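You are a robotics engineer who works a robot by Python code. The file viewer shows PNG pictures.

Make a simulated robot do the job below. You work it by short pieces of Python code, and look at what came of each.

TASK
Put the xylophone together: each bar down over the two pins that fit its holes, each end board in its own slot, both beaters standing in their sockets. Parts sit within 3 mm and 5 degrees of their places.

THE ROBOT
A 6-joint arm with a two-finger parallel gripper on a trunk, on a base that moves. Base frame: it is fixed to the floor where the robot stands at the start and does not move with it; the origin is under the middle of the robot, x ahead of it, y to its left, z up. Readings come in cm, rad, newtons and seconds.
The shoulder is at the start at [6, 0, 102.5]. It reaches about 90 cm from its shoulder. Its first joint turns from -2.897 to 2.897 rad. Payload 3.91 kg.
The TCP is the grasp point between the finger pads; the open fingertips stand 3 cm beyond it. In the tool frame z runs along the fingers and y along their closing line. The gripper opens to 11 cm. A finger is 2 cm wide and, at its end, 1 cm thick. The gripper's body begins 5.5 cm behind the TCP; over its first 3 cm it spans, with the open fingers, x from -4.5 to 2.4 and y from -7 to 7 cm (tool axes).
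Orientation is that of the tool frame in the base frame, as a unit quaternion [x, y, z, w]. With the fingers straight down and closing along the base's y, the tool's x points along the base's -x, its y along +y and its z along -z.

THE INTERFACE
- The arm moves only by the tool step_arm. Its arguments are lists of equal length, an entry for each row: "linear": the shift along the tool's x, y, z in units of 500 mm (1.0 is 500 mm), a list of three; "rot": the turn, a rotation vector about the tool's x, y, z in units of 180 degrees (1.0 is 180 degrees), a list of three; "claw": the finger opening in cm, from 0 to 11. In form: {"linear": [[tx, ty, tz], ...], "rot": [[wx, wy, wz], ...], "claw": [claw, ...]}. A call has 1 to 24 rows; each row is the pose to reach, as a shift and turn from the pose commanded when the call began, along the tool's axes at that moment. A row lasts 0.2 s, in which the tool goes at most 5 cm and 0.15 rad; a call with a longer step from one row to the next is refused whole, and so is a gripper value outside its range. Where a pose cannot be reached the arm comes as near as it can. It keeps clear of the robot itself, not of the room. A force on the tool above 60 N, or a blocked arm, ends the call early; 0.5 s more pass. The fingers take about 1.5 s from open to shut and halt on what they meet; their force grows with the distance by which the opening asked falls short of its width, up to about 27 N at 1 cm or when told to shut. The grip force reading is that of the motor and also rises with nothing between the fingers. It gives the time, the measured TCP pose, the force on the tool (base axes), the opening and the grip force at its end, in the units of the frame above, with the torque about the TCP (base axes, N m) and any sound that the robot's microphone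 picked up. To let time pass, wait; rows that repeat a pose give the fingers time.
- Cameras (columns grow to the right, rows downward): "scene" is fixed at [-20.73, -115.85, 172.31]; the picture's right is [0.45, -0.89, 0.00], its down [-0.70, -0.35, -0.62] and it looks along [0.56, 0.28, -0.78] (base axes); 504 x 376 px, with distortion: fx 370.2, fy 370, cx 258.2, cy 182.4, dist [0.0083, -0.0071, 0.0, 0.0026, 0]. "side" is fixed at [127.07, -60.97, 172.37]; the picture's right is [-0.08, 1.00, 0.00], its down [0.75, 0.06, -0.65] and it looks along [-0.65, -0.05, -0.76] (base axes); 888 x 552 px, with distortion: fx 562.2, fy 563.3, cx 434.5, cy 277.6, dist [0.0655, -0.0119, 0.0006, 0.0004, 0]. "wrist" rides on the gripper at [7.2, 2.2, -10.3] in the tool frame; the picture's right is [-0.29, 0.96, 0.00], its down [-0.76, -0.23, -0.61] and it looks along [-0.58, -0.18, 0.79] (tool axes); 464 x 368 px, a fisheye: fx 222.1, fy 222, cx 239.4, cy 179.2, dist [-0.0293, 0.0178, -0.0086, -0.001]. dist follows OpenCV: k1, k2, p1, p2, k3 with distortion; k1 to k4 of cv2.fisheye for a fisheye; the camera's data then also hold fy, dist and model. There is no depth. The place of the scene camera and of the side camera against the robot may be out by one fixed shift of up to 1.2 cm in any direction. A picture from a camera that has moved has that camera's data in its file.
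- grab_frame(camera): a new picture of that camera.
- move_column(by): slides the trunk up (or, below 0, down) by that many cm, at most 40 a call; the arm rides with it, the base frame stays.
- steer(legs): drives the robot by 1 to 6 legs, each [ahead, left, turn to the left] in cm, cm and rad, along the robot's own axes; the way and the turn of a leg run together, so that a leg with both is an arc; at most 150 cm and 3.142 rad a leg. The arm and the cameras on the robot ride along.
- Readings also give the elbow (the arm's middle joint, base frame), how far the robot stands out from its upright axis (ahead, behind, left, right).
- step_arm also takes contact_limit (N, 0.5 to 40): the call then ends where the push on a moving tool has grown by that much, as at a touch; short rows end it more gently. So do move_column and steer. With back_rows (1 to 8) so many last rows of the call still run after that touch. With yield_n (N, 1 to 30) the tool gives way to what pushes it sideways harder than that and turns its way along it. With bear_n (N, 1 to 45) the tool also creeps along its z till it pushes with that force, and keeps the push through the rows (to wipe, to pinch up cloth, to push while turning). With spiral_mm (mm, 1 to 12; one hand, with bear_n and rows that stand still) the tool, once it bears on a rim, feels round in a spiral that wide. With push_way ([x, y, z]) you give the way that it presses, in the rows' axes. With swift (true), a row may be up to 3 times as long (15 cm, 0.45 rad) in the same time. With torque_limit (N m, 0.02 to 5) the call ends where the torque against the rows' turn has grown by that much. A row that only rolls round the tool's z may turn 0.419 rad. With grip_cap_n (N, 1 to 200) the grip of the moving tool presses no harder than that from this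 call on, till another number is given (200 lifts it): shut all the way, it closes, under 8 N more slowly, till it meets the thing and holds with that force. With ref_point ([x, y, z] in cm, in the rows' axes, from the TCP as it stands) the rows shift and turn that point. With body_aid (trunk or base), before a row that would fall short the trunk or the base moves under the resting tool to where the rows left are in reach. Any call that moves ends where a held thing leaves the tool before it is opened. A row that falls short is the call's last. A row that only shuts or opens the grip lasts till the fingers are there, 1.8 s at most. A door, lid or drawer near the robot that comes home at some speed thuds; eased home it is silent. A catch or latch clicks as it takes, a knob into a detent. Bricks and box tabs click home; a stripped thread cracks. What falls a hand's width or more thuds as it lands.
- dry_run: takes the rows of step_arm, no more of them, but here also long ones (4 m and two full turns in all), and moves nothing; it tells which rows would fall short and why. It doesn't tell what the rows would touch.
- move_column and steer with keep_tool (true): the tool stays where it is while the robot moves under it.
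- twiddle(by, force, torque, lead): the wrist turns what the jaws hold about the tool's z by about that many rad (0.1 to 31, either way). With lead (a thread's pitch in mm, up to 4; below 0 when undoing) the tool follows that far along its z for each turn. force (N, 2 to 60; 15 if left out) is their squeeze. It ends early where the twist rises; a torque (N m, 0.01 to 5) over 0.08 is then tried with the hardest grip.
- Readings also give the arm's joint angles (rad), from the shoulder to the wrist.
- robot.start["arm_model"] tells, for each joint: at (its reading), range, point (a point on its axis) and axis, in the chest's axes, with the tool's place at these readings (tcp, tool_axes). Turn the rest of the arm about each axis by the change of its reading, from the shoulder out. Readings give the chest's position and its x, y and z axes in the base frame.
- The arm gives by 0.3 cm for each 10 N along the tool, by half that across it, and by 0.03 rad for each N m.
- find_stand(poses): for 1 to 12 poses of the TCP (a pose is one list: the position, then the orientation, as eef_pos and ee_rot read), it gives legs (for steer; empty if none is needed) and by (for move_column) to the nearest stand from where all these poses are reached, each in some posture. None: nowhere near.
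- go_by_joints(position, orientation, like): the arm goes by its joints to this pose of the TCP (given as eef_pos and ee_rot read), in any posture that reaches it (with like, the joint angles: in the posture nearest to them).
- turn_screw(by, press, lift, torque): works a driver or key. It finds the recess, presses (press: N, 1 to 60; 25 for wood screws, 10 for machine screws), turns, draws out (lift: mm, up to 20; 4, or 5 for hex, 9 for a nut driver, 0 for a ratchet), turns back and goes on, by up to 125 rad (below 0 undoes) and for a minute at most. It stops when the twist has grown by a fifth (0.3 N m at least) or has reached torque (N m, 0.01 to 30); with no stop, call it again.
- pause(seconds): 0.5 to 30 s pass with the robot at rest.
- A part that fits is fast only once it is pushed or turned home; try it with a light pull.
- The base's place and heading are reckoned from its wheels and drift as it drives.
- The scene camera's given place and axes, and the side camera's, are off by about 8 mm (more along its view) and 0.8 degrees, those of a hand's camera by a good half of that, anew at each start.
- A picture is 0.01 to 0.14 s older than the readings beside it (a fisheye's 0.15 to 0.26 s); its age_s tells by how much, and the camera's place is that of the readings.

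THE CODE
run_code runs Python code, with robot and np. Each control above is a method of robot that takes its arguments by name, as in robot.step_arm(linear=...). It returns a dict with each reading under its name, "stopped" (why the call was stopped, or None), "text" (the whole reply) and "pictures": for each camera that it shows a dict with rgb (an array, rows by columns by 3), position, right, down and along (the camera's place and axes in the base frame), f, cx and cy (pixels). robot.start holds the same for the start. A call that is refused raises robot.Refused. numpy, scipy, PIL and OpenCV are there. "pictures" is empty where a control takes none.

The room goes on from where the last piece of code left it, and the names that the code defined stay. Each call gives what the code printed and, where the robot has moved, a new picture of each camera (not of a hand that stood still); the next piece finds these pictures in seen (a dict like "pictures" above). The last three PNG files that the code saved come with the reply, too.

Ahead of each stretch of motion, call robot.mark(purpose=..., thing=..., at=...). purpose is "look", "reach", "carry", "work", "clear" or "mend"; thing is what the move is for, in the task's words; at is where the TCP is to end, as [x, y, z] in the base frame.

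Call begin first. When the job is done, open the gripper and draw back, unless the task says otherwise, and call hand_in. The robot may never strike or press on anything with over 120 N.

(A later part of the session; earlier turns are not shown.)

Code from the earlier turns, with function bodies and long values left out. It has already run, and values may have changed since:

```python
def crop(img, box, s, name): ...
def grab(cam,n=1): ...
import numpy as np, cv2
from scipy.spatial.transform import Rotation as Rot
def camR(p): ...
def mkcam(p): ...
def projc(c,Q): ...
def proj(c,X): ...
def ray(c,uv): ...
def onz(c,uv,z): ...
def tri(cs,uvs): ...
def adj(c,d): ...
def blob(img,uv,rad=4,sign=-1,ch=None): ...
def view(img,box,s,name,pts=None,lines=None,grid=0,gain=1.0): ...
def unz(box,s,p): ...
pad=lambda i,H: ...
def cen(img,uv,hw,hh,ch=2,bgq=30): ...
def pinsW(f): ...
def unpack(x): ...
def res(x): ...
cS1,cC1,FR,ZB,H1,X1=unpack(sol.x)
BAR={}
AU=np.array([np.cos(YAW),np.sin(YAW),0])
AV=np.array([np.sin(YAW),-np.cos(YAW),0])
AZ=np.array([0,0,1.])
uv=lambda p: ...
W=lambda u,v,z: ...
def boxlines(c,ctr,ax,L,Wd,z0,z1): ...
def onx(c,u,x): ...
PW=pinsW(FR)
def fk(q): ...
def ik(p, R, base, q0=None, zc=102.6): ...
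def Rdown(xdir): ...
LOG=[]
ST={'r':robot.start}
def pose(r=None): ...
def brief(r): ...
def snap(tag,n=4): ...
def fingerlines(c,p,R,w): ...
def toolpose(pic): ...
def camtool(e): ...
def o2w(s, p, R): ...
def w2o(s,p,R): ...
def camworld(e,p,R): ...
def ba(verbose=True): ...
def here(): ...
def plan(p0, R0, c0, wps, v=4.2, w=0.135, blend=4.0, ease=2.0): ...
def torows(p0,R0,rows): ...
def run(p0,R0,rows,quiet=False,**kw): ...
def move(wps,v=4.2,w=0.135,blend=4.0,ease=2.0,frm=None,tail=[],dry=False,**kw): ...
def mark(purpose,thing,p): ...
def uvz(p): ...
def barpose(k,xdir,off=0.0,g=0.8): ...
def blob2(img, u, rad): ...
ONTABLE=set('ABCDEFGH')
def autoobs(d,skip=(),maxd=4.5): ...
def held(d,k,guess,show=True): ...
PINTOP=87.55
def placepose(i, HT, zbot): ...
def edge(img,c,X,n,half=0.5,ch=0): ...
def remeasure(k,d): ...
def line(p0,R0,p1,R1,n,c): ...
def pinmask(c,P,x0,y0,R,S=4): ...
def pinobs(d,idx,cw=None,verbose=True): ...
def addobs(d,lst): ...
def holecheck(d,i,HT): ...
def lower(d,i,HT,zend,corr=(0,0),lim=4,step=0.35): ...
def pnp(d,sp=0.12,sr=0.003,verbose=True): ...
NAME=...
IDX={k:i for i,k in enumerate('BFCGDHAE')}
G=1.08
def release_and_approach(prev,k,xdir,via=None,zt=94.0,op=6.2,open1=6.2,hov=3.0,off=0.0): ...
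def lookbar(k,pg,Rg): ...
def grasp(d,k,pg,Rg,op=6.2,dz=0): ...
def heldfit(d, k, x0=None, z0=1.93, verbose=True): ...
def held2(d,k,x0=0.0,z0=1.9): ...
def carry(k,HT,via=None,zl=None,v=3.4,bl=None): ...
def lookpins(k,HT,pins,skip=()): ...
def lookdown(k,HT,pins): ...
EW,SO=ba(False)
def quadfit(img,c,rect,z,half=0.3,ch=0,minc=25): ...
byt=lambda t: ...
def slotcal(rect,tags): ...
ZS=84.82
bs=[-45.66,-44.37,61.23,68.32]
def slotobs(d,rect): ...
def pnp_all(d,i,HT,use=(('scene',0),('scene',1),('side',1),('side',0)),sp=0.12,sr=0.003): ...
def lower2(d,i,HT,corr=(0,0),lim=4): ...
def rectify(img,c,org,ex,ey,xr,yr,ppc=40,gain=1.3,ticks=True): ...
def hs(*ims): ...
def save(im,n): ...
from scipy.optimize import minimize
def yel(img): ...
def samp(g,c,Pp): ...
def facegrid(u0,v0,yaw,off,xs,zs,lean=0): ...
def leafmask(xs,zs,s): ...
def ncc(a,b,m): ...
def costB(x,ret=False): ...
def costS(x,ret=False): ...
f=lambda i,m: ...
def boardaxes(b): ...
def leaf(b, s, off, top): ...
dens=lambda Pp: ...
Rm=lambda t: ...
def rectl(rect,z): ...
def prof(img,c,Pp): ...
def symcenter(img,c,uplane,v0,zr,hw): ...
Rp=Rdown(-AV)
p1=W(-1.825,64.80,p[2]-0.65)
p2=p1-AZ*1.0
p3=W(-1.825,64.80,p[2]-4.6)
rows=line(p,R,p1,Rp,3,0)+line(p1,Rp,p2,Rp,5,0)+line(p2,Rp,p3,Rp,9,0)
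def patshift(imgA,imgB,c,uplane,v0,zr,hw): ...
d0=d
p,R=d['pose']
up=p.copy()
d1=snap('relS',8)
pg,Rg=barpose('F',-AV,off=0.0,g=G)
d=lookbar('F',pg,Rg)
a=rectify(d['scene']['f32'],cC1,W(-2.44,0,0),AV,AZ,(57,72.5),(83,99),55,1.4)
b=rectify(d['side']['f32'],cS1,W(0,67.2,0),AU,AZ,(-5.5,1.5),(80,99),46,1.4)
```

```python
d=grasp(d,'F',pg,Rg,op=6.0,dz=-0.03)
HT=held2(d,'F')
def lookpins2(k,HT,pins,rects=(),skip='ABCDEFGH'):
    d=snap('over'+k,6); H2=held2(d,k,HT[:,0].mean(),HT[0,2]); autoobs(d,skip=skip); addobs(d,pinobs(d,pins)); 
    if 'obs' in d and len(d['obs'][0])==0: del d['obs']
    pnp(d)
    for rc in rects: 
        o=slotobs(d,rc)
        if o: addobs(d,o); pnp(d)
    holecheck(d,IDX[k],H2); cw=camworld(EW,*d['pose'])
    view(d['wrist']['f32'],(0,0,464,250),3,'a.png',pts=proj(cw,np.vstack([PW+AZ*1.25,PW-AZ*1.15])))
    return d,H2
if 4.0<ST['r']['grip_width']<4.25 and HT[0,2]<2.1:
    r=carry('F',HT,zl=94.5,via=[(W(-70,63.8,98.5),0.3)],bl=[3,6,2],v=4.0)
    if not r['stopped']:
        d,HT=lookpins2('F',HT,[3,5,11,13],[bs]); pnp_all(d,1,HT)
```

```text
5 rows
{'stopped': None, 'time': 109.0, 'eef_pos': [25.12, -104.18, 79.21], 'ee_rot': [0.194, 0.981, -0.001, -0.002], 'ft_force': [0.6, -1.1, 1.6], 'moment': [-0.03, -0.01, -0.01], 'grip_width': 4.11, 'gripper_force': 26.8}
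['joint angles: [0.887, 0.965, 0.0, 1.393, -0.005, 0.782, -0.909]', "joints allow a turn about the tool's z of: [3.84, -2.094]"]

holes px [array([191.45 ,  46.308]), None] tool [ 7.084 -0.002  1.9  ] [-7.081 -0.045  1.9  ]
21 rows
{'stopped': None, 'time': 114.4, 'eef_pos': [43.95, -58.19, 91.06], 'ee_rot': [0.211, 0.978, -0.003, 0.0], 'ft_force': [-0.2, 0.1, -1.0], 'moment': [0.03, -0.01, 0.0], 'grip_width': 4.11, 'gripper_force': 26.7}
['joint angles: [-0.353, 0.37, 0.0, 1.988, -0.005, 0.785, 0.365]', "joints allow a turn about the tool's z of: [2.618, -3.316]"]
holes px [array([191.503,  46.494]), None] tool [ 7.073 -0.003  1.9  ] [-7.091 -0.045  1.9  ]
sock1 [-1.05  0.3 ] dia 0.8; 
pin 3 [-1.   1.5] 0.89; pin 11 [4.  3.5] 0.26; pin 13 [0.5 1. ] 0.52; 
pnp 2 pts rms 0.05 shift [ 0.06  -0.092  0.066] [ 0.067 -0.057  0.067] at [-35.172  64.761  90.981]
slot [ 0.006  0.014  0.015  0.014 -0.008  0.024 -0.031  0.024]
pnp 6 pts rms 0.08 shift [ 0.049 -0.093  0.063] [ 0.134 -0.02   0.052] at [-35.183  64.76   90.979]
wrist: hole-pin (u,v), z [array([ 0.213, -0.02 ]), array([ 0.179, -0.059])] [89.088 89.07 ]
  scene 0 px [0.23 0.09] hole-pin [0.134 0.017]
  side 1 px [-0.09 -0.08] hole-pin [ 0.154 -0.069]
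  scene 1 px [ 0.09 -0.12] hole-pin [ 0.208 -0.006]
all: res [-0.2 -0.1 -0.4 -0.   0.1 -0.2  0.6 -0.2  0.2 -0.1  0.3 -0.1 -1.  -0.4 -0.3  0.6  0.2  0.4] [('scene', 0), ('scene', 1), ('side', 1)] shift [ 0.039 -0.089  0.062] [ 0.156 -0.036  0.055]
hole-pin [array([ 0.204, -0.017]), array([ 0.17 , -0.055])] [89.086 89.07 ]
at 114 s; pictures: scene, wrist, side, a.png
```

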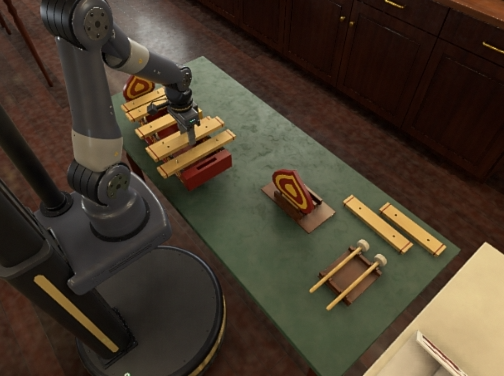

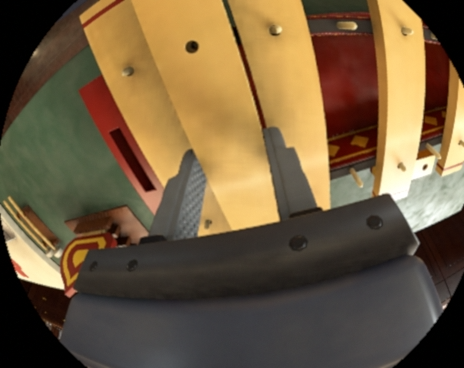

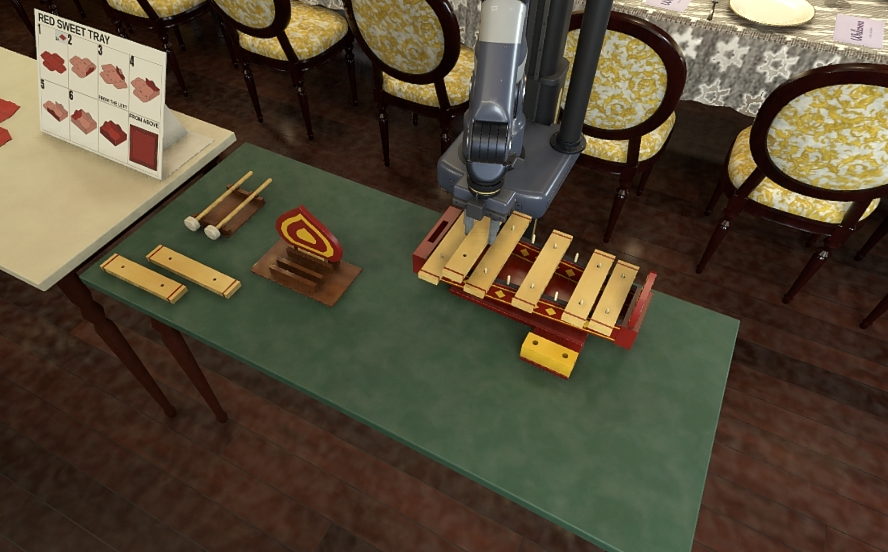

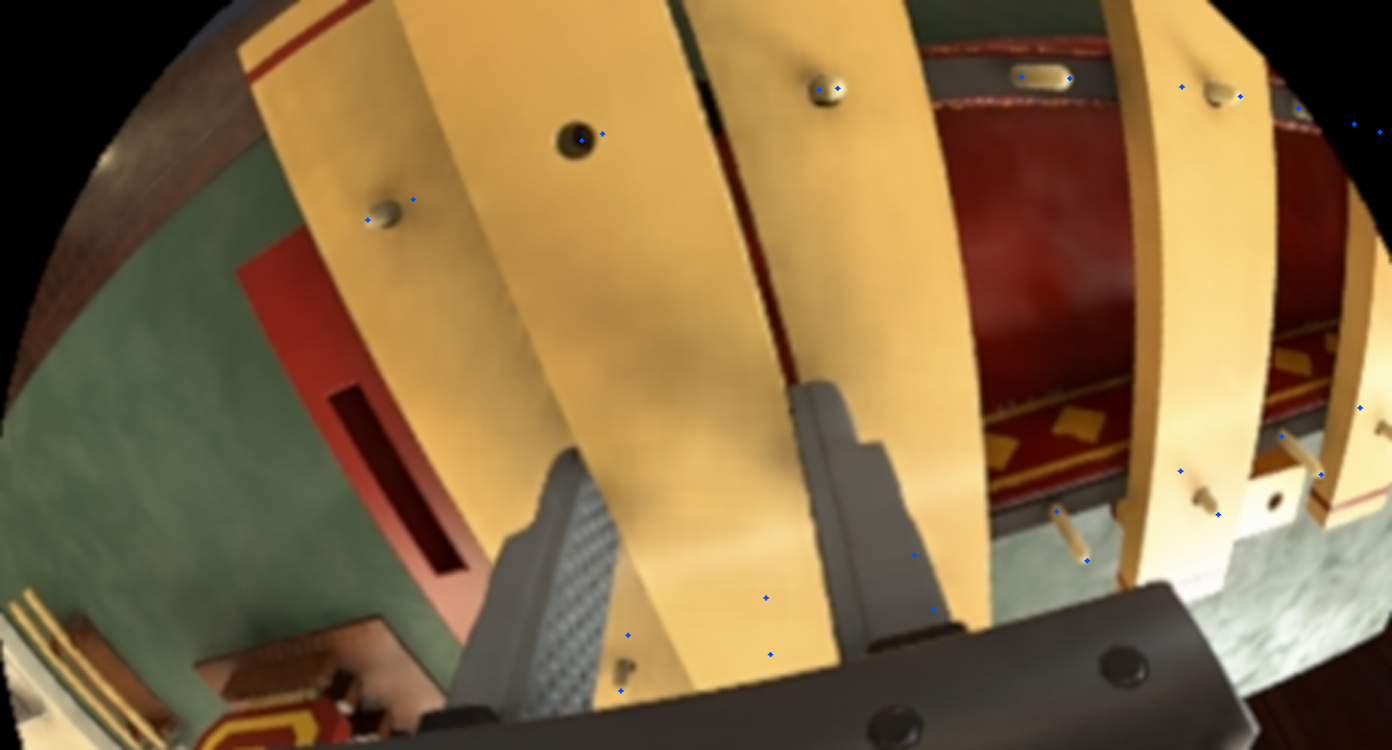

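```python
r=lower2(d,1,HT)
def lookdown2(k,HT,pins,rects=()):
    d=snap('down'+k); o=pinobs(d,pins)
    for rc in rects: o+=slotobs(d,rc)
    if o: addobs(d,o)
    p,R=pnp(d); print('bar top',(p+HT@R.T)[:,2])
    view(d['wrist']['f32'],(0,0,464,250),3,'a.png')
    c=proj(cS1,(PW[IDX[k]]+PW[IDX[k]+8])/2)[0]
    view(d['side']['f32'],(c[0]-60,c[1]-45,c[0]+50,c[1]+55),9,'b.png',gain=1.1)
    return d
d=lookdown2('F',HT,[3],[bs])
```

```text
9 rows
{'stopped': "stopped in row 9: the force on the tool changed by as much as was asked; the commanded pose now lies on the row's line, as far along as the tool got", 'time': 117.1, 'eef_pos': [43.73, -58.41, 89.79], 'ee_rot': [0.211, 0.978, -0.002, 0.0], 'ft_force': [-0.1, 0.0, 0.1], 'moment': [0.03, 0.0, 0.01], 'grip_width': 4.11, 'gripper_force': 26.6}
['joint angles: [-0.344, 0.401, 0.0, 2.005, -0.003, 0.737, 0.356]', "joints allow a turn about the tool's z of: [2.618, -3.316]", "stopped in row 9: the force on the tool changed by as much as was asked; the commanded pose now lies on the row's line, as far along as the tool got"]
pin 3 [ 1.25 -1.  ] 0.88; 
slot [ 0.014 -0.036  0.025 -0.036  0.021  0.016 -0.017  0.016]
pnp 5 pts rms 0.08 shift [-0.075  0.059 -0.068] [ 0.041  0.036 -0.031] at [-35.498  64.696  89.588]
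bar top [87.704 87.671]
at 117 s; pictures: scene, wrist, side, a.png, b.png
```

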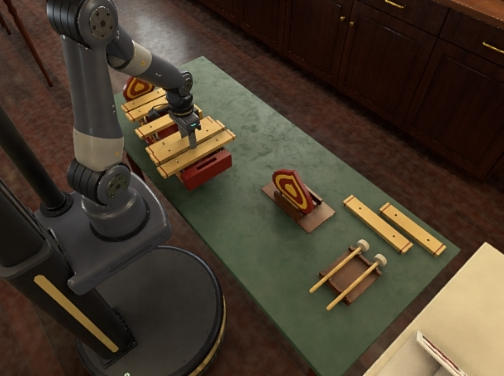

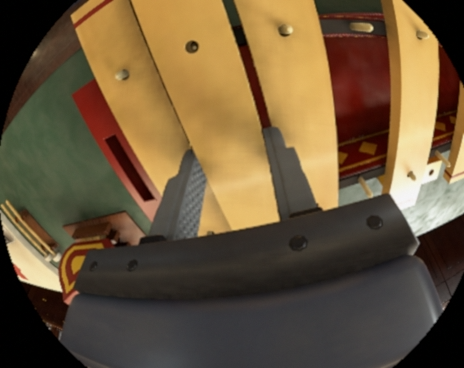

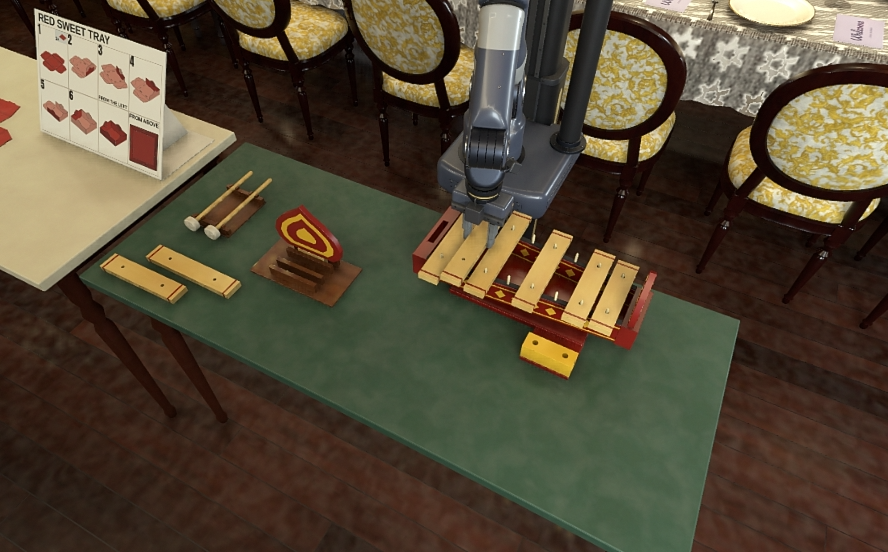

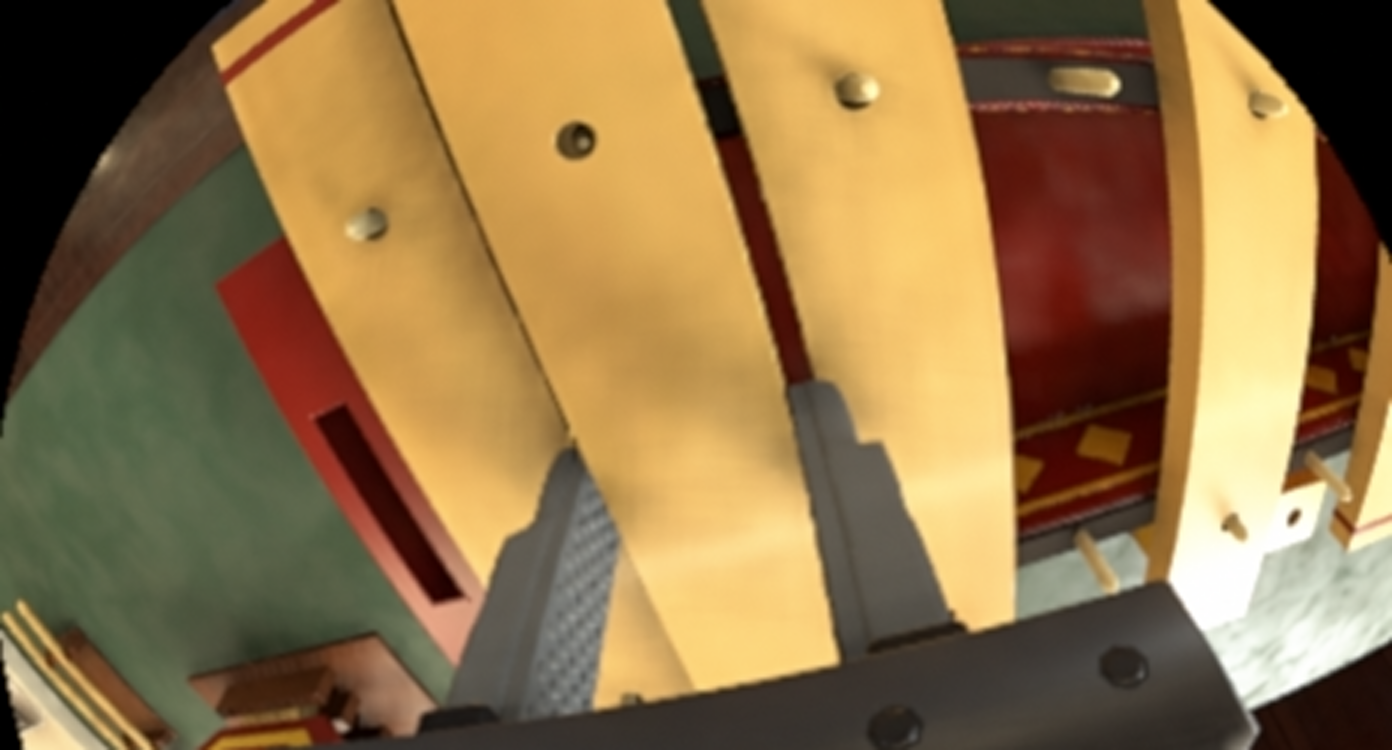

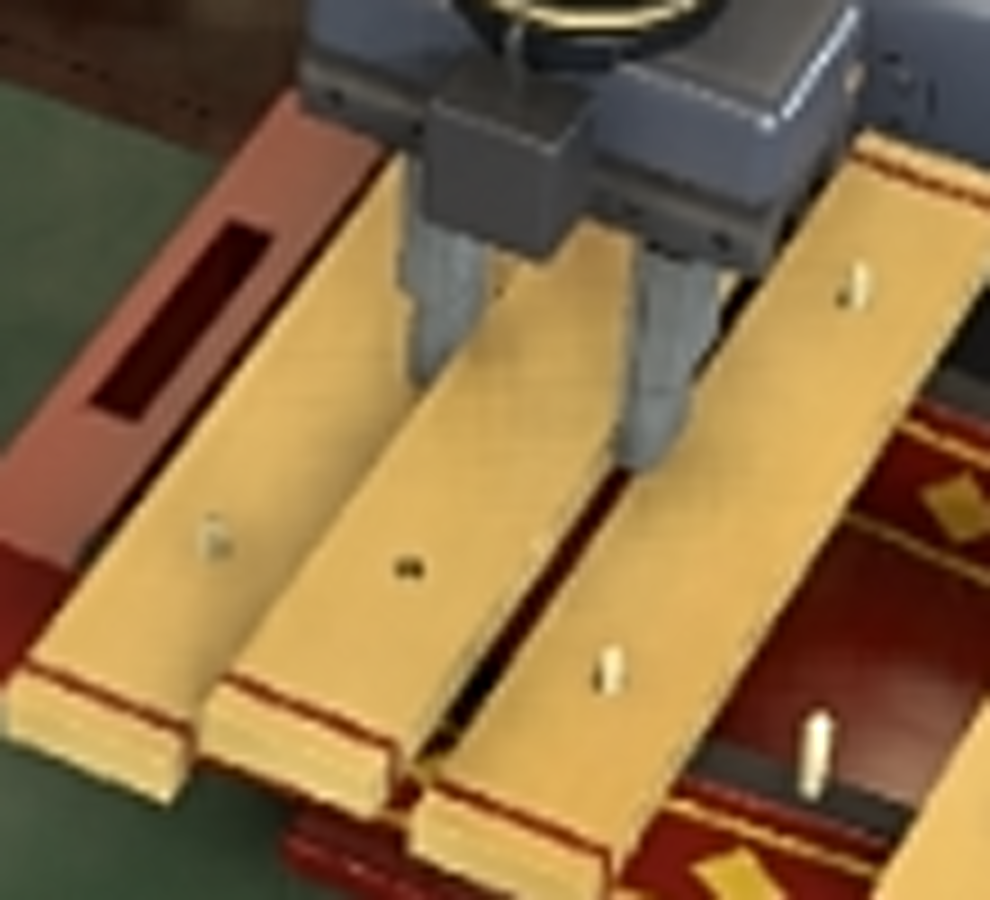

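```python
p,R=d['pose']; up=p.copy(); up[2]+=7
mark('clear',NAME['F'],up)
run(p,R,[(p+AZ*0.1,R,5.4)])
d=snap('relF'); o=pinobs(d,[3])+slotobs(d,bs); addobs(d,o); pnp(d)
view(d['wrist']['f32'],(0,0,464,250),3,'a.png')
def Rtilt(a,t):
    # fingers point down and toward horizontal direction a by angle t; camera on the side opposite to a
    a=a/np.linalg.norm(a); z=a*np.sin(t)-AZ*np.cos(t); x=-a*np.cos(t)-AZ*np.sin(t); return np.array([x,np.cross(z,x),z]).T
st2=(-76,33.5); zc=102.6+7
for k in 'HG':
    p_,q_=BAR[k]
    for s in (1,-1): print(k,s,*ik(np.r_[(p_+q_)/2,79.1],Rdown(s*(q_-p_)),st2,zc=zc))
for i in (3,5):
    c=(PW[i]+PW[i+8])/2
    for z in (89.5,94): c[2]=z; print('pin',i,*ik(c,Rdown(-AV),st2,zc=zc))
print('big',*ik(W(-69.3,79,89),Rdown(AU),st2,zc=zc)); print('slot',*ik(W(-45,64.8,96),Rdown(-AV),st2,zc=zc))
for u in (-99.6,-93.6): print('beater',*ik(W(u,79.6,79.4),Rtilt(AV,-np.radians(45)),st2,zc=zc))
for u in (-10.4,-16.4):
    a=W(u+76,78.3-39.5,0); a/=np.linalg.norm(a); print('sock',*ik(W(u,78.3,93)-a*1.1,Rtilt(a,np.radians(45)),st2,zc=zc))
L=byt('hoverE'); view(L['wrist']['f32'],(0,30,160,260),4,'b.png',gain=2.2)
view(d['scene']['f32'],(20,150,240,376),4,'c.png',gain=1.8)
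```

```text
1 rows
{'stopped': None, 'time': 117.9, 'eef_pos': [43.81, -58.43, 89.78], 'ee_rot': [0.212, 0.977, -0.005, 0.002], 'ft_force': [-0.5, -0.3, 0.9], 'moment': [-0.01, -0.02, 0.0], 'grip_width': 5.47, 'gripper_force': 0.0}
['joint angles: [-0.349, 0.398, 0.0, 2.005, -0.016, 0.737, 0.37]', "joints allow a turn about the tool's z of: [2.618, -3.316]"]
pin 3 [-0.5  0. ] 0.91; 
slot [-0.016  0.017  0.01   0.017 -0.052  0.003 -0.047  0.003]
pnp 5 pts rms 0.15 shift [ 0.03  -0.002  0.007] [ 0.027  0.056 -0.006] at [-35.457  64.755  89.73 ]
H 1 [ 0.346  1.477  0.     0.514 -0.     1.151  1.203] 1.2360340347525837e-12
H -1 [ 0.345  1.477  0.     0.514 -0.     1.151 -1.938] 8.113837566013833e-13
G 1 [ 0.256  1.248  0.     1.045 -0.001  0.849  1.307] 7.798214344058559e-12
G -1 [ 0.256  1.248  0.     1.044 -0.001  0.85  -1.834] 9.519414165270602e-11
pin 3 [-1.103  1.034  0.     1.114  0.     0.994  1.103] 2.886850624742029e-14
pin 3 [-1.103  0.959  0.     1.104  0.     1.079  1.103] 2.7717845537701357e-11
pin 5 [-1.17   1.274  0.     0.609  0.     1.259  1.17 ] 3.006440431079123e-12
pin 5 [-1.17   1.211  0.     0.595  0.     1.336  1.17 ] 1.86892936992256e-13
big [-0.168  0.75   0.     1.757 -0.     0.635  1.74 ] 2.1805837541914725e-14
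slot [-0.885  0.585  0.     1.738  0.     0.819  0.885] 2.762066539631959e-14
beater [ 0.407  1.43   0.     0.835 -0.285  1.617 -0.309] 2.6750129313509544e-14
beater [ 0.311  1.385  0.     0.95  -0.219  1.568 -0.223] 1.2459511324792629e-14
sock [-1.036  1.184  0.     0.884  0.002  0.288 -0.003] 2.1947556649908265e-14
sock [-0.993  1.065  0.     1.145  0.005  0.148 -0.005] 6.733080397426629e-14
at 118 s; pictures: scene, wrist, side, a.png, b.png, c.png
```

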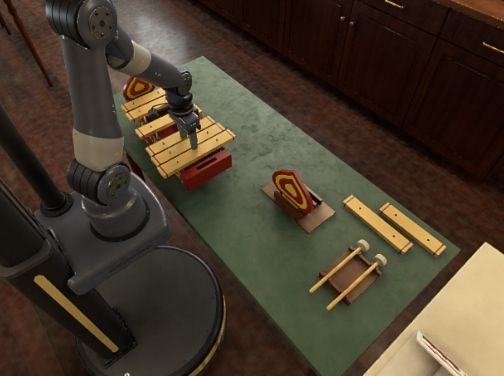

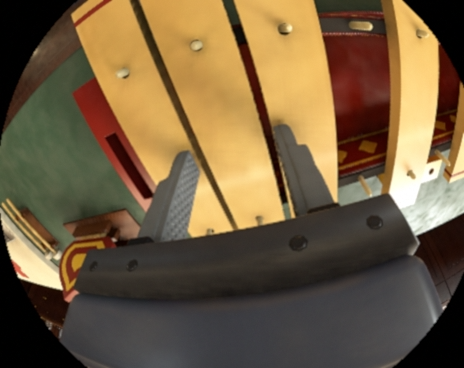

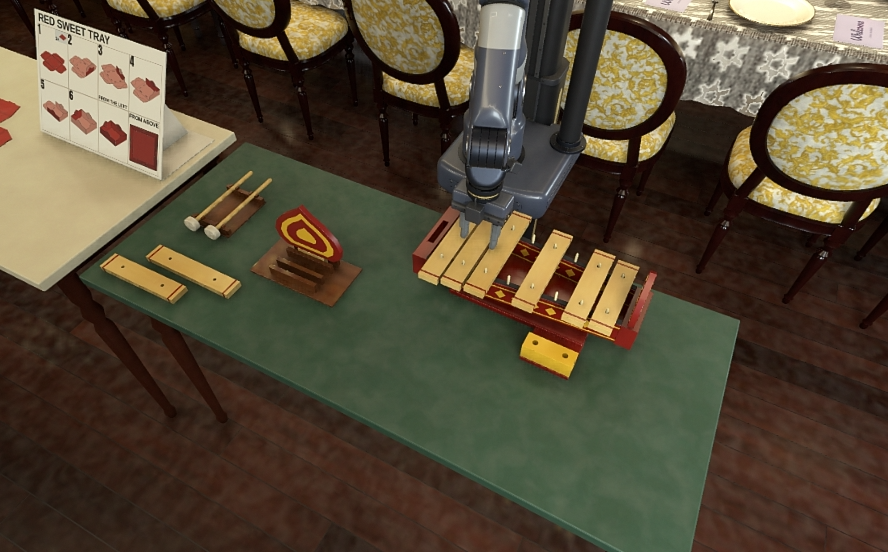

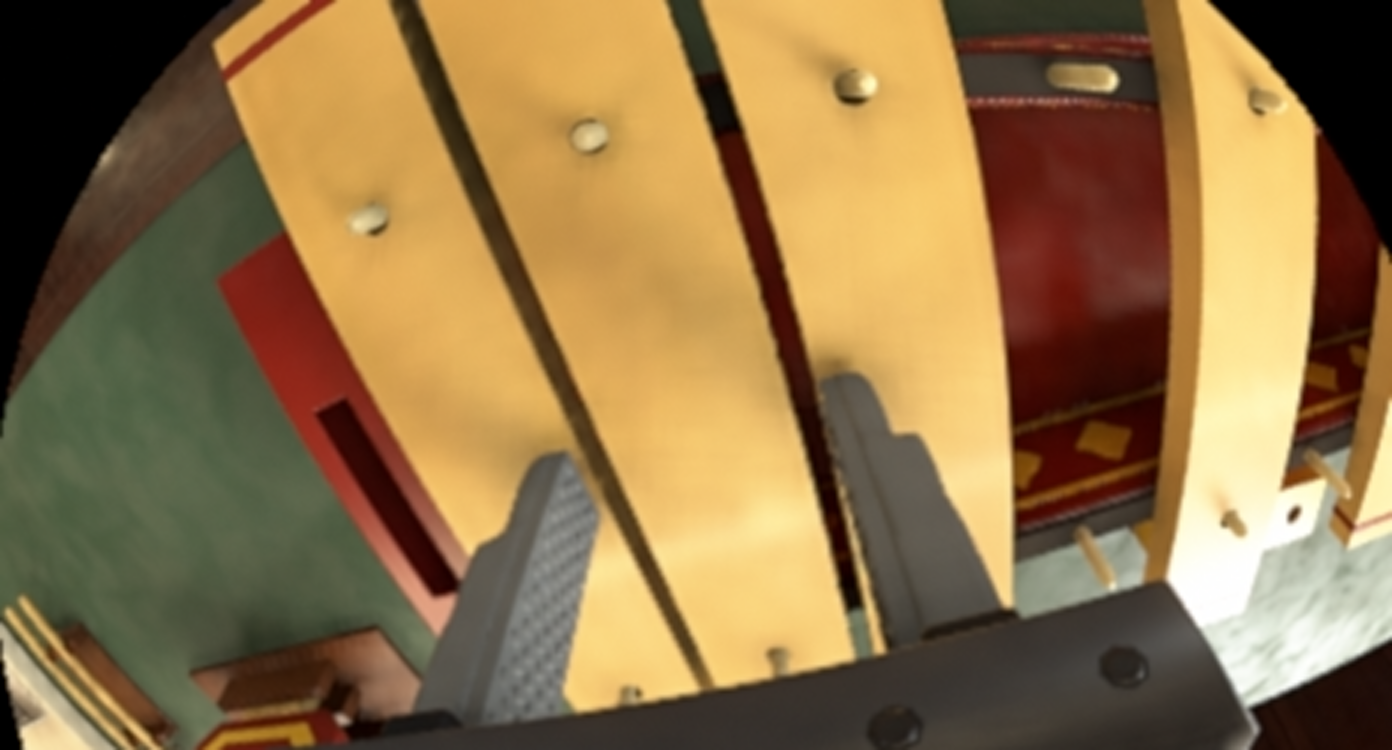

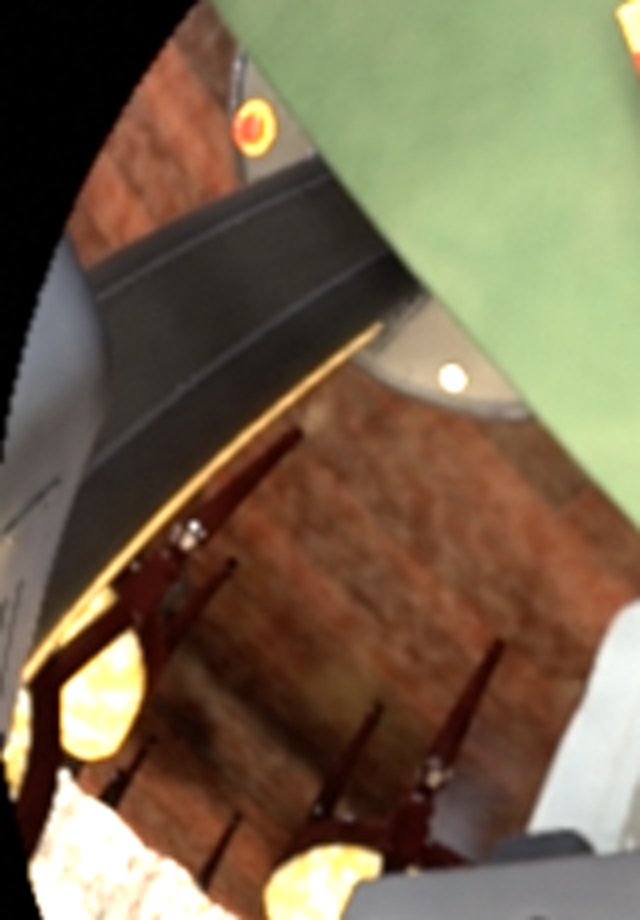

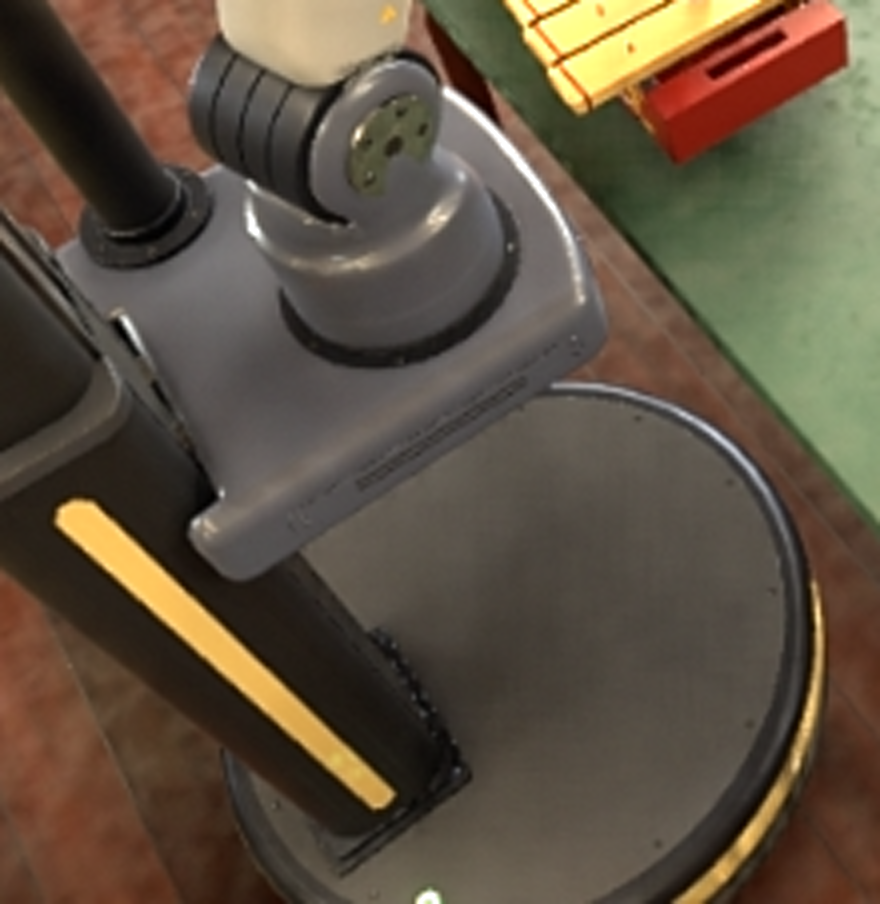

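```python
EW,SO=ba(False); print(EW[:3],np.degrees(EW[3:]),SO[1][:3],np.degrees(SO[1][3:]))
r=robot.move_column(by=7); ST['r']=r; brief(r)
pg,Rg=barpose('H',AU,g=G)
mark('reach',NAME['H'],pg)
r=robot.steer(legs=[[4.5,-29.85,0]]); ST['r']=r; print(r['text'])
STAND=2; SO[2]=SO[1].copy()
d=snap('stand2'); p,R=here(); cw=camworld(EW,p,R); print(uvz(p))
view(d['wrist']['f32'],(0,0,464,250),4,'a.png',pts=proj(cw,np.vstack([PW+AZ*1.25,[np.r_[q,ZB] for k in 'GH' for q in BAR[k]]])),lines=[proj(cw,rectl(bs,ZS))])
```

```text
[-0.253  0.232  0.879] [-0.576  0.368  0.018] [ 0.695 -0.54  -0.103] [0.05  0.064 0.33 ]
{'stopped': None, 'time': 119.3, 'eef_pos': [43.85, -58.45, 96.81], 'ee_rot': [0.211, 0.977, -0.006, 0.001], 'ft_force': [-0.7, 0.2, 0.3], 'moment': [-0.03, 0.01, 0.07], 'grip_width': 5.47, 'gripper_force': 0.0}
['joint angles: [-0.347, 0.4, 0.0, 2.005, -0.016, 0.733, 0.368]']
time: 121.5
eef_pos: [35.62, -87.75, 96.72]
ee_rot: [0.213, 0.977, -0.006, 0.002]
ft_force: [0.0, -0.6, -0.5]
moment: [0.0, 0.01, 0.01]
grip_width: 5.47
gripper_force: 0.1
joint angles: [-0.347, 0.398, 0.0, 2.005, -0.016, 0.735, 0.368]
elbow: [15.27, -86.01, 144.2]
trunk travel left (down, up): [-53.5, 5.5]
robot x, y, heading: [-1.19, -83.06, -0.42]
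stands out: [41.5, 29.6, 29.6, 29.6]
chest position: [-1.55, -82.84, 109.5]
chest axes: [[0.9129, -0.4082, -0.0003], [0.4082, 0.9129, -0.001], [0.0007, 0.0008, 1.0]]
[-65.562  69.632  96.757]
at 121 s; pictures: scene, wrist, side, a.png
```

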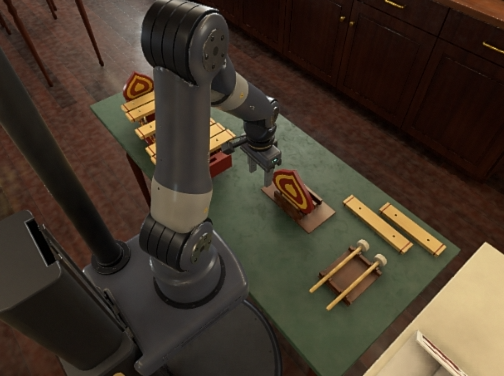

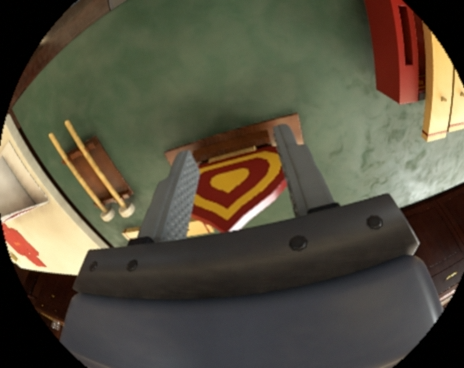

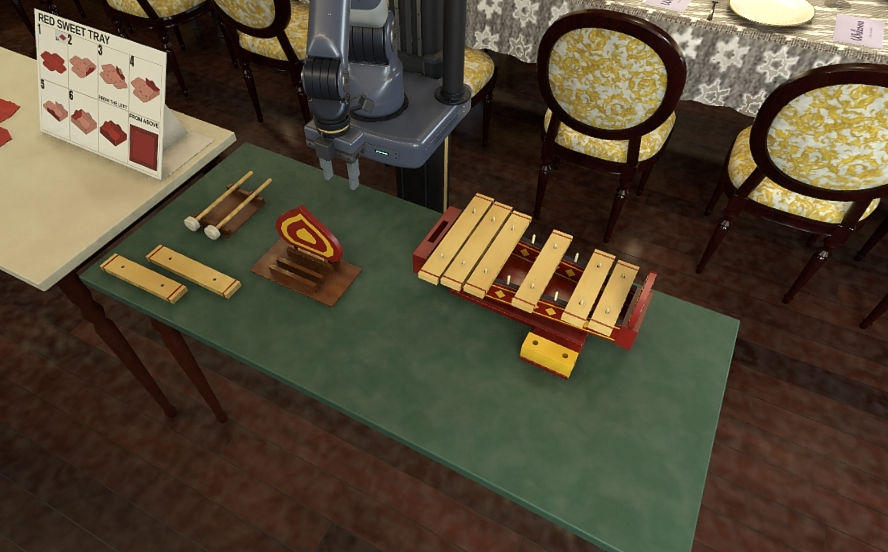

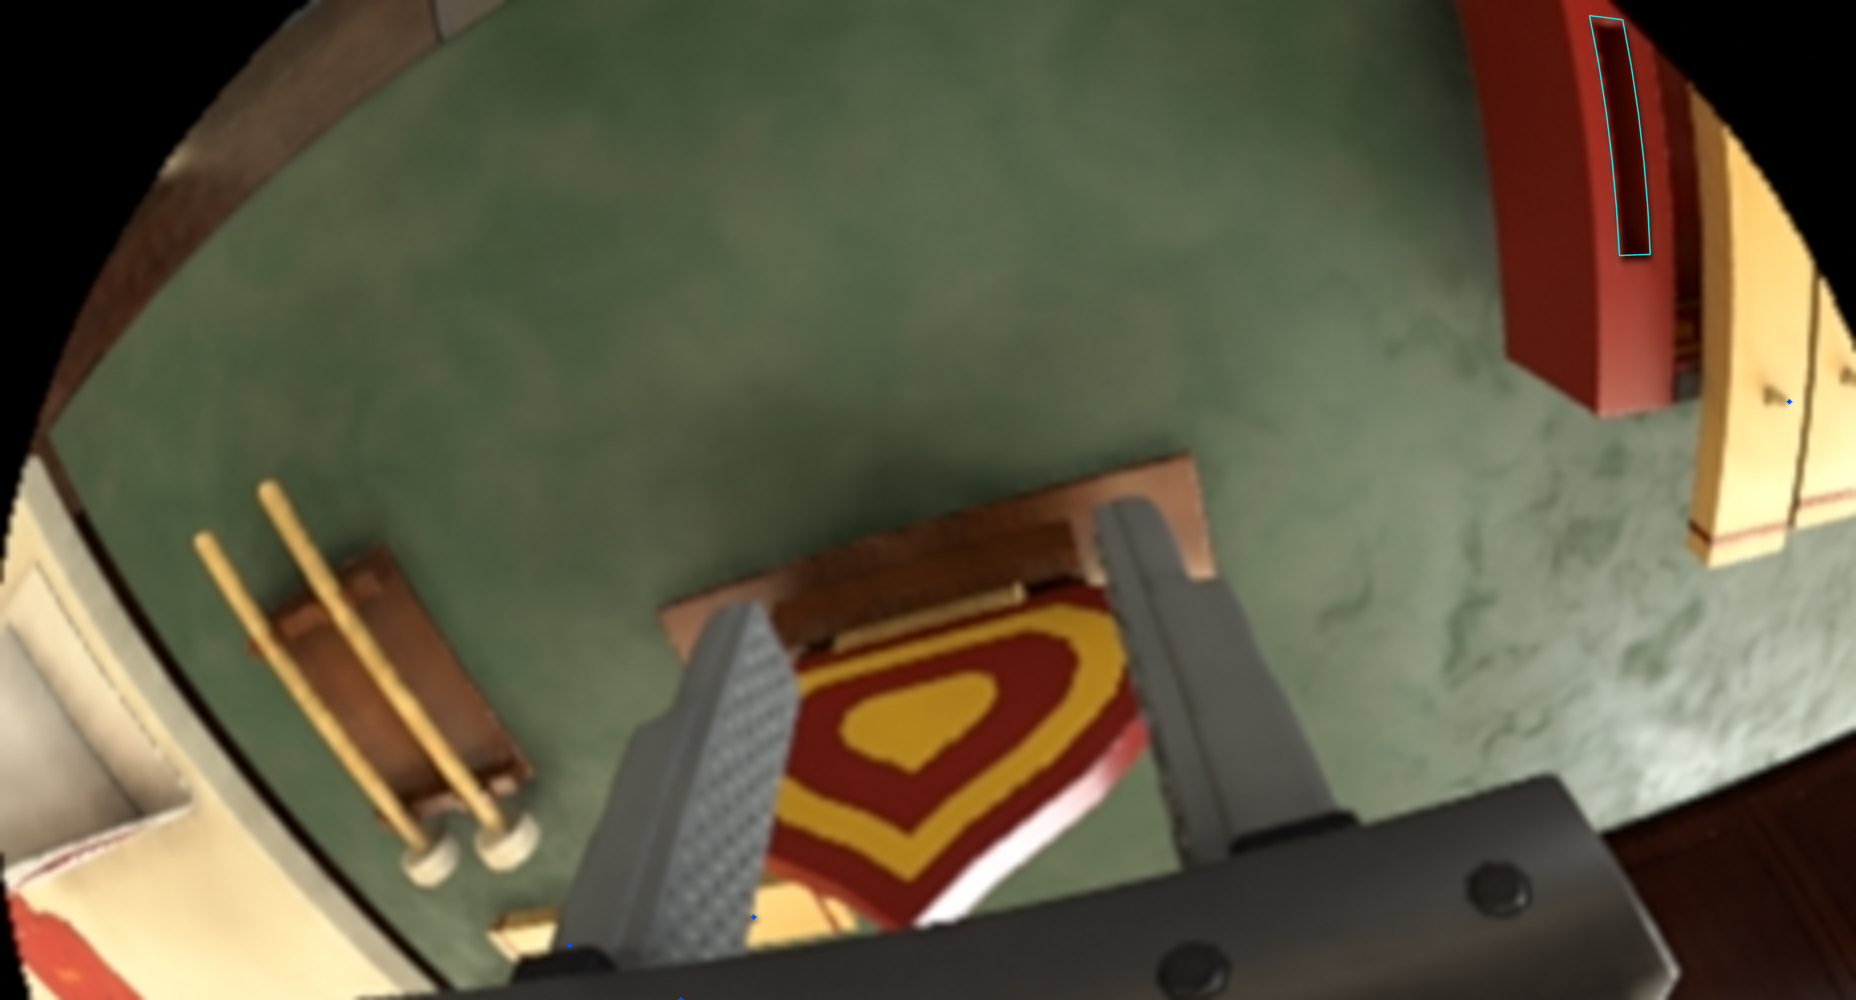

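```python
addobs(d,slotobs(d,bs)); p,R=pnp(d,sp=0.3)
Rm=lambda t:R@Rot.from_rotvec(Rot.from_matrix(R.T@Rg).as_rotvec()*t).as_matrix()
move([(W(-85,80,97),Rm(0.5),5.5),(pg+AZ*10,Rg,5.5),(pg+AZ*3,Rg,5.5)],frm=(p,R),blend=[8,4],v=4.5,w=0.142)
d=snap('hoverH'); autoobs(d,maxd=8); p,R=pnp(d,sp=0.3,sr=0.005); cw=camworld(EW,p,R)
g=np.array([R.T@(np.r_[q,ZB]-p) for q in BAR['H']]); g=g[np.argsort(-g[:,0])]; Hh=held(d,'H',g); print('model',g[0],g[1])
print('to go',uvz(pg-p),np.degrees(Rot.from_matrix(Rg@R.T).as_rotvec()))
view(d['wrist']['f32'],(0,0,464,250),3,'a.png',pts=proj(cw,[np.r_[q,ZB] for k in 'GH' for q in BAR[k]]))
```

```text
slot [0.091 0.242 0.029 0.242 0.025 0.157 0.064 0.157]
pnp 4 pts rms 0.1 shift [-0.242 -0.211  0.217] [ 0.013 -0.009  0.037] at [-65.804  69.422  96.974]
15 rows
{'stopped': None, 'time': 124.9, 'eef_pos': [50.96, -130.18, 81.9], 'ee_rot': [0.835, 0.55, 0.001, 0.001], 'ft_force': [0.6, 0.3, 0.7], 'moment': [-0.04, -0.01, 0.02], 'grip_width': 5.47, 'gripper_force': 0.0}
['joint angles: [0.342, 1.396, 0.0, 0.586, 0.0, 1.155, 1.215]', "joints allow a turn about the tool's z of: [1.745, -4.189]"]
H0 [-2.58  0.95] dia 0.58; H1 [-2.66  0.89] dia 0.67; G0 [-2.33  0.69] dia 0.61; 
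pnp 3 pts rms 0.06 shift [-0.003  0.196 -0.048] [ 0.027 -0.033  0.246] at [-97.773 101.283  81.831]
holes px [array([204.96 ,  70.972]), array([251.279, 199.752])] in tool [ 5.242 -0.258  4.616] [-6.075 -0.319  4.616]
model [ 5.237 -0.267  4.647] [-6.08  -0.311  4.623]
to go [-0.419 -0.278 -2.716] [-0.108  0.052 -0.22 ]
at 125 s; pictures: scene, wrist, side, a.png
```

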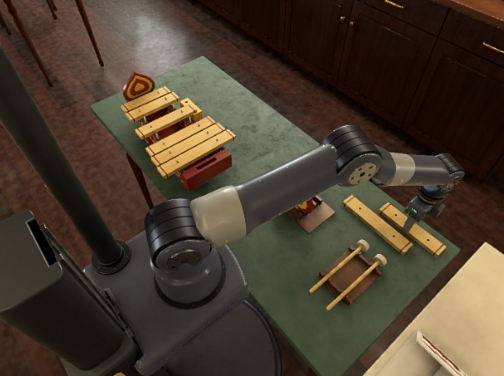

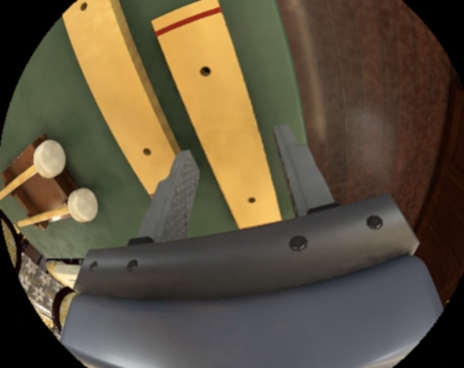

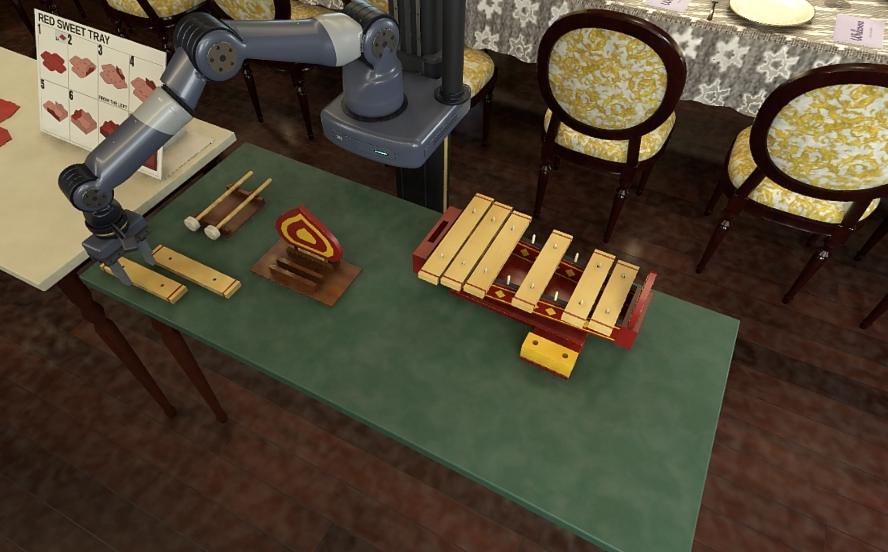

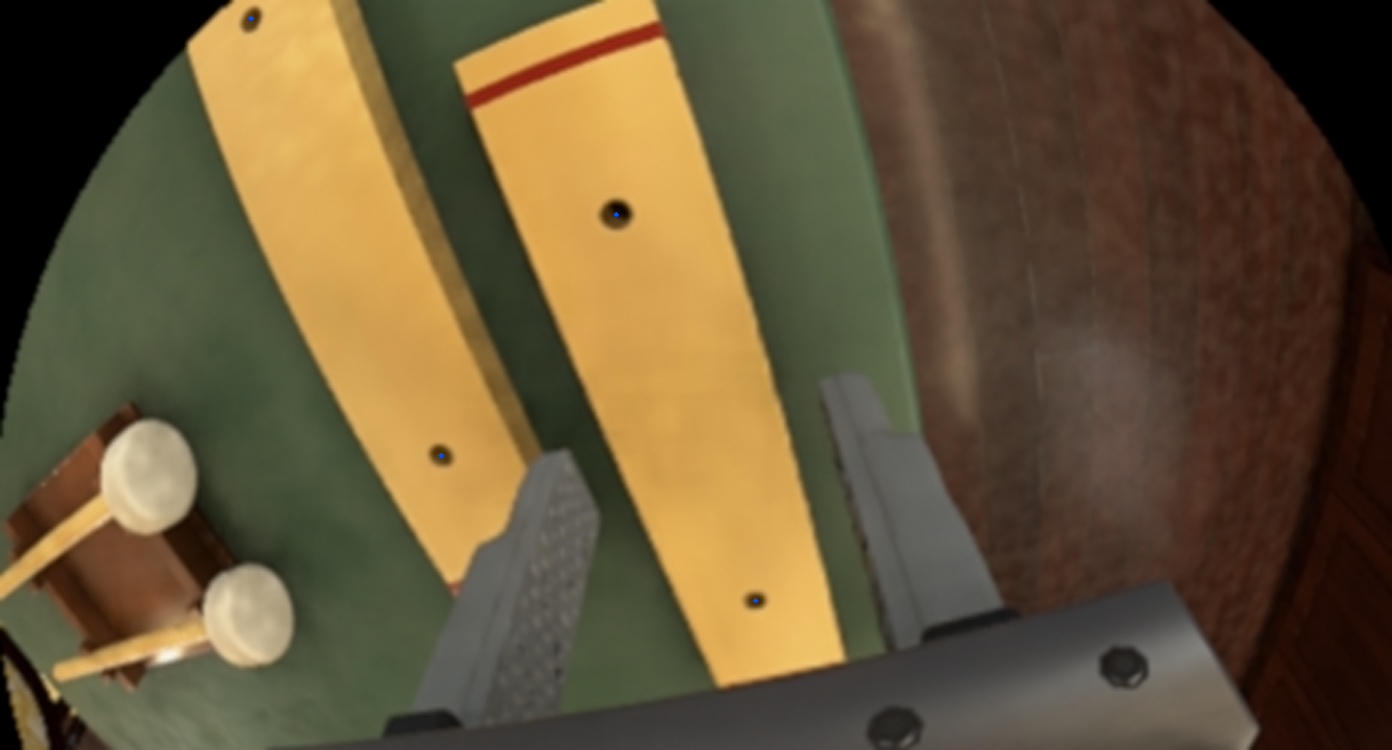

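```python
EW,SO=ba(False); print(EW[:3],np.degrees(EW[3:]),SO[2][:3],np.degrees(SO[2][3:])); pnp(d)
def carry(k,HT,via=None,zl=None,v=3.4,bl=None,clear=0.8):
    p,R=LOG[-1]['pose']; i=IDX[k]; pp,Rp=placepose(i,HT,PINTOP+clear)
    mark('carry',NAME[k],pp); ONTABLE.discard(k)
    Rm=lambda t:R@Rot.from_rotvec(Rot.from_matrix(R.T@Rp).as_rotvec()*t).as_matrix()
    up=p.copy(); up[2]=zl or pp[2]+2
    wps=[(up,R,0)]+[(q,Rm(t),0) for q,t in (via or [])]+[(pp+AZ*2.5,Rp,0),(pp,Rp,0)]
    return move(wps,frm=(p,R),blend=bl or [3]+[8]*len(via or [])+[2],v=v,ease=3.0,w=0.14)
d=grasp(d,'H',pg,Rg,op=5.5,dz=-0.02)
HT=held2(d,'H')
if 4.0<ST['r']['grip_width']<4.25 and HT[0,2]<2.1:
    r=carry('H',HT,zl=87,via=[(W(-68,90,97),0.3)],bl=[4,12,2],v=4.8)
    if not r['stopped']:
        d,HT=lookpins2('H',HT,[3,11]); pnp_all(d,5,HT)
```

```text
[-0.254  0.233  0.874] [-0.563  0.371  0.022] [ 0.405 -0.678  0.071] [0.22  0.001 0.712]
pnp 3 pts rms 0.06 shift [-0.01   0.023 -0.024] [-0.029 -0.019 -0.066] at [-97.779 101.285  81.84 ]
5 rows
{'stopped': None, 'time': 127.6, 'eef_pos': [50.71, -130.5, 79.19], 'ee_rot': [0.838, 0.546, 0.001, 0.0], 'ft_force': [0.2, 0.7, -0.4], 'moment': [-0.02, 0.01, -0.06], 'grip_width': 4.12, 'gripper_force': 26.6}
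['joint angles: [0.349, 1.452, 0.0, 0.557, 0.0, 1.131, 1.213]', "joints allow a turn about the tool's z of: [1.745, -4.189]"]
G0 [-0.96 -0.78] dia 0.6; 
pnp 1 pts rms 0.0 shift [-0.073  0.039  0.003] [-0.004  0.     0.013] at [-98.308 101.154  79.088]
holes px [array([199.416,  69.434]), array([255.028, 218.752])] tool [5.751 0.028 1.881] [-5.566 -0.012  1.881]
24 rows
{'stopped': None, 'time': 133.4, 'eef_pos': [52.12, -40.82, 91.05], 'ee_rot': [0.214, 0.977, -0.004, 0.001], 'ft_force': [0.7, -0.6, -0.7], 'moment': [-0.01, -0.02, -0.01], 'grip_width': 4.12, 'gripper_force': 26.9}
['joint angles: [-1.166, 1.264, 0.0, 0.569, -0.005, 1.314, 1.178]', "joints allow a turn about the tool's z of: [1.745, -4.189]"]
holes px [array([199.278,  69.641]), array([255.242, 218.86 ])] tool [5.744 0.019 1.872] [-5.573  0.003  1.872]

pin 3 [-4.   1.5] 0.72; pin 11 [3.5 3. ] 0.51; 
wrist: hole-pin (u,v), z [array([-0.217, -0.232]), array([-0.196, -0.251])] [89.427 89.438]
  scene 0 px [ 6.19 -2.1 ] hole-pin [-0.564  1.898]
  side 1 px [1.1  2.19] hole-pin [0.174 0.15 ]
  scene 1 px [-3.99  1.22] hole-pin [ 0.096 -1.664]
Traceback (most recent call last):
  File "code55", line 15, in <module>
    d,HT=lookpins2('H',HT,[3,11]); pnp_all(d,5,HT)
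                                   ~~~~~~~^^^^^^^^
  File "code37", line 21, in pnp_all
    s=least_squares(f,np.zeros(6),loss='soft_l1',x_scale='jac'); n=s.x
  File "code37", line 19, in f
    q=proj(camworld(EW,p,R),d['obs'][0])-d['obs'][1]
                            ~^^^^^^^
KeyError: 'obs'
at 133 s; pictures: scene, wrist, side, a.png
```

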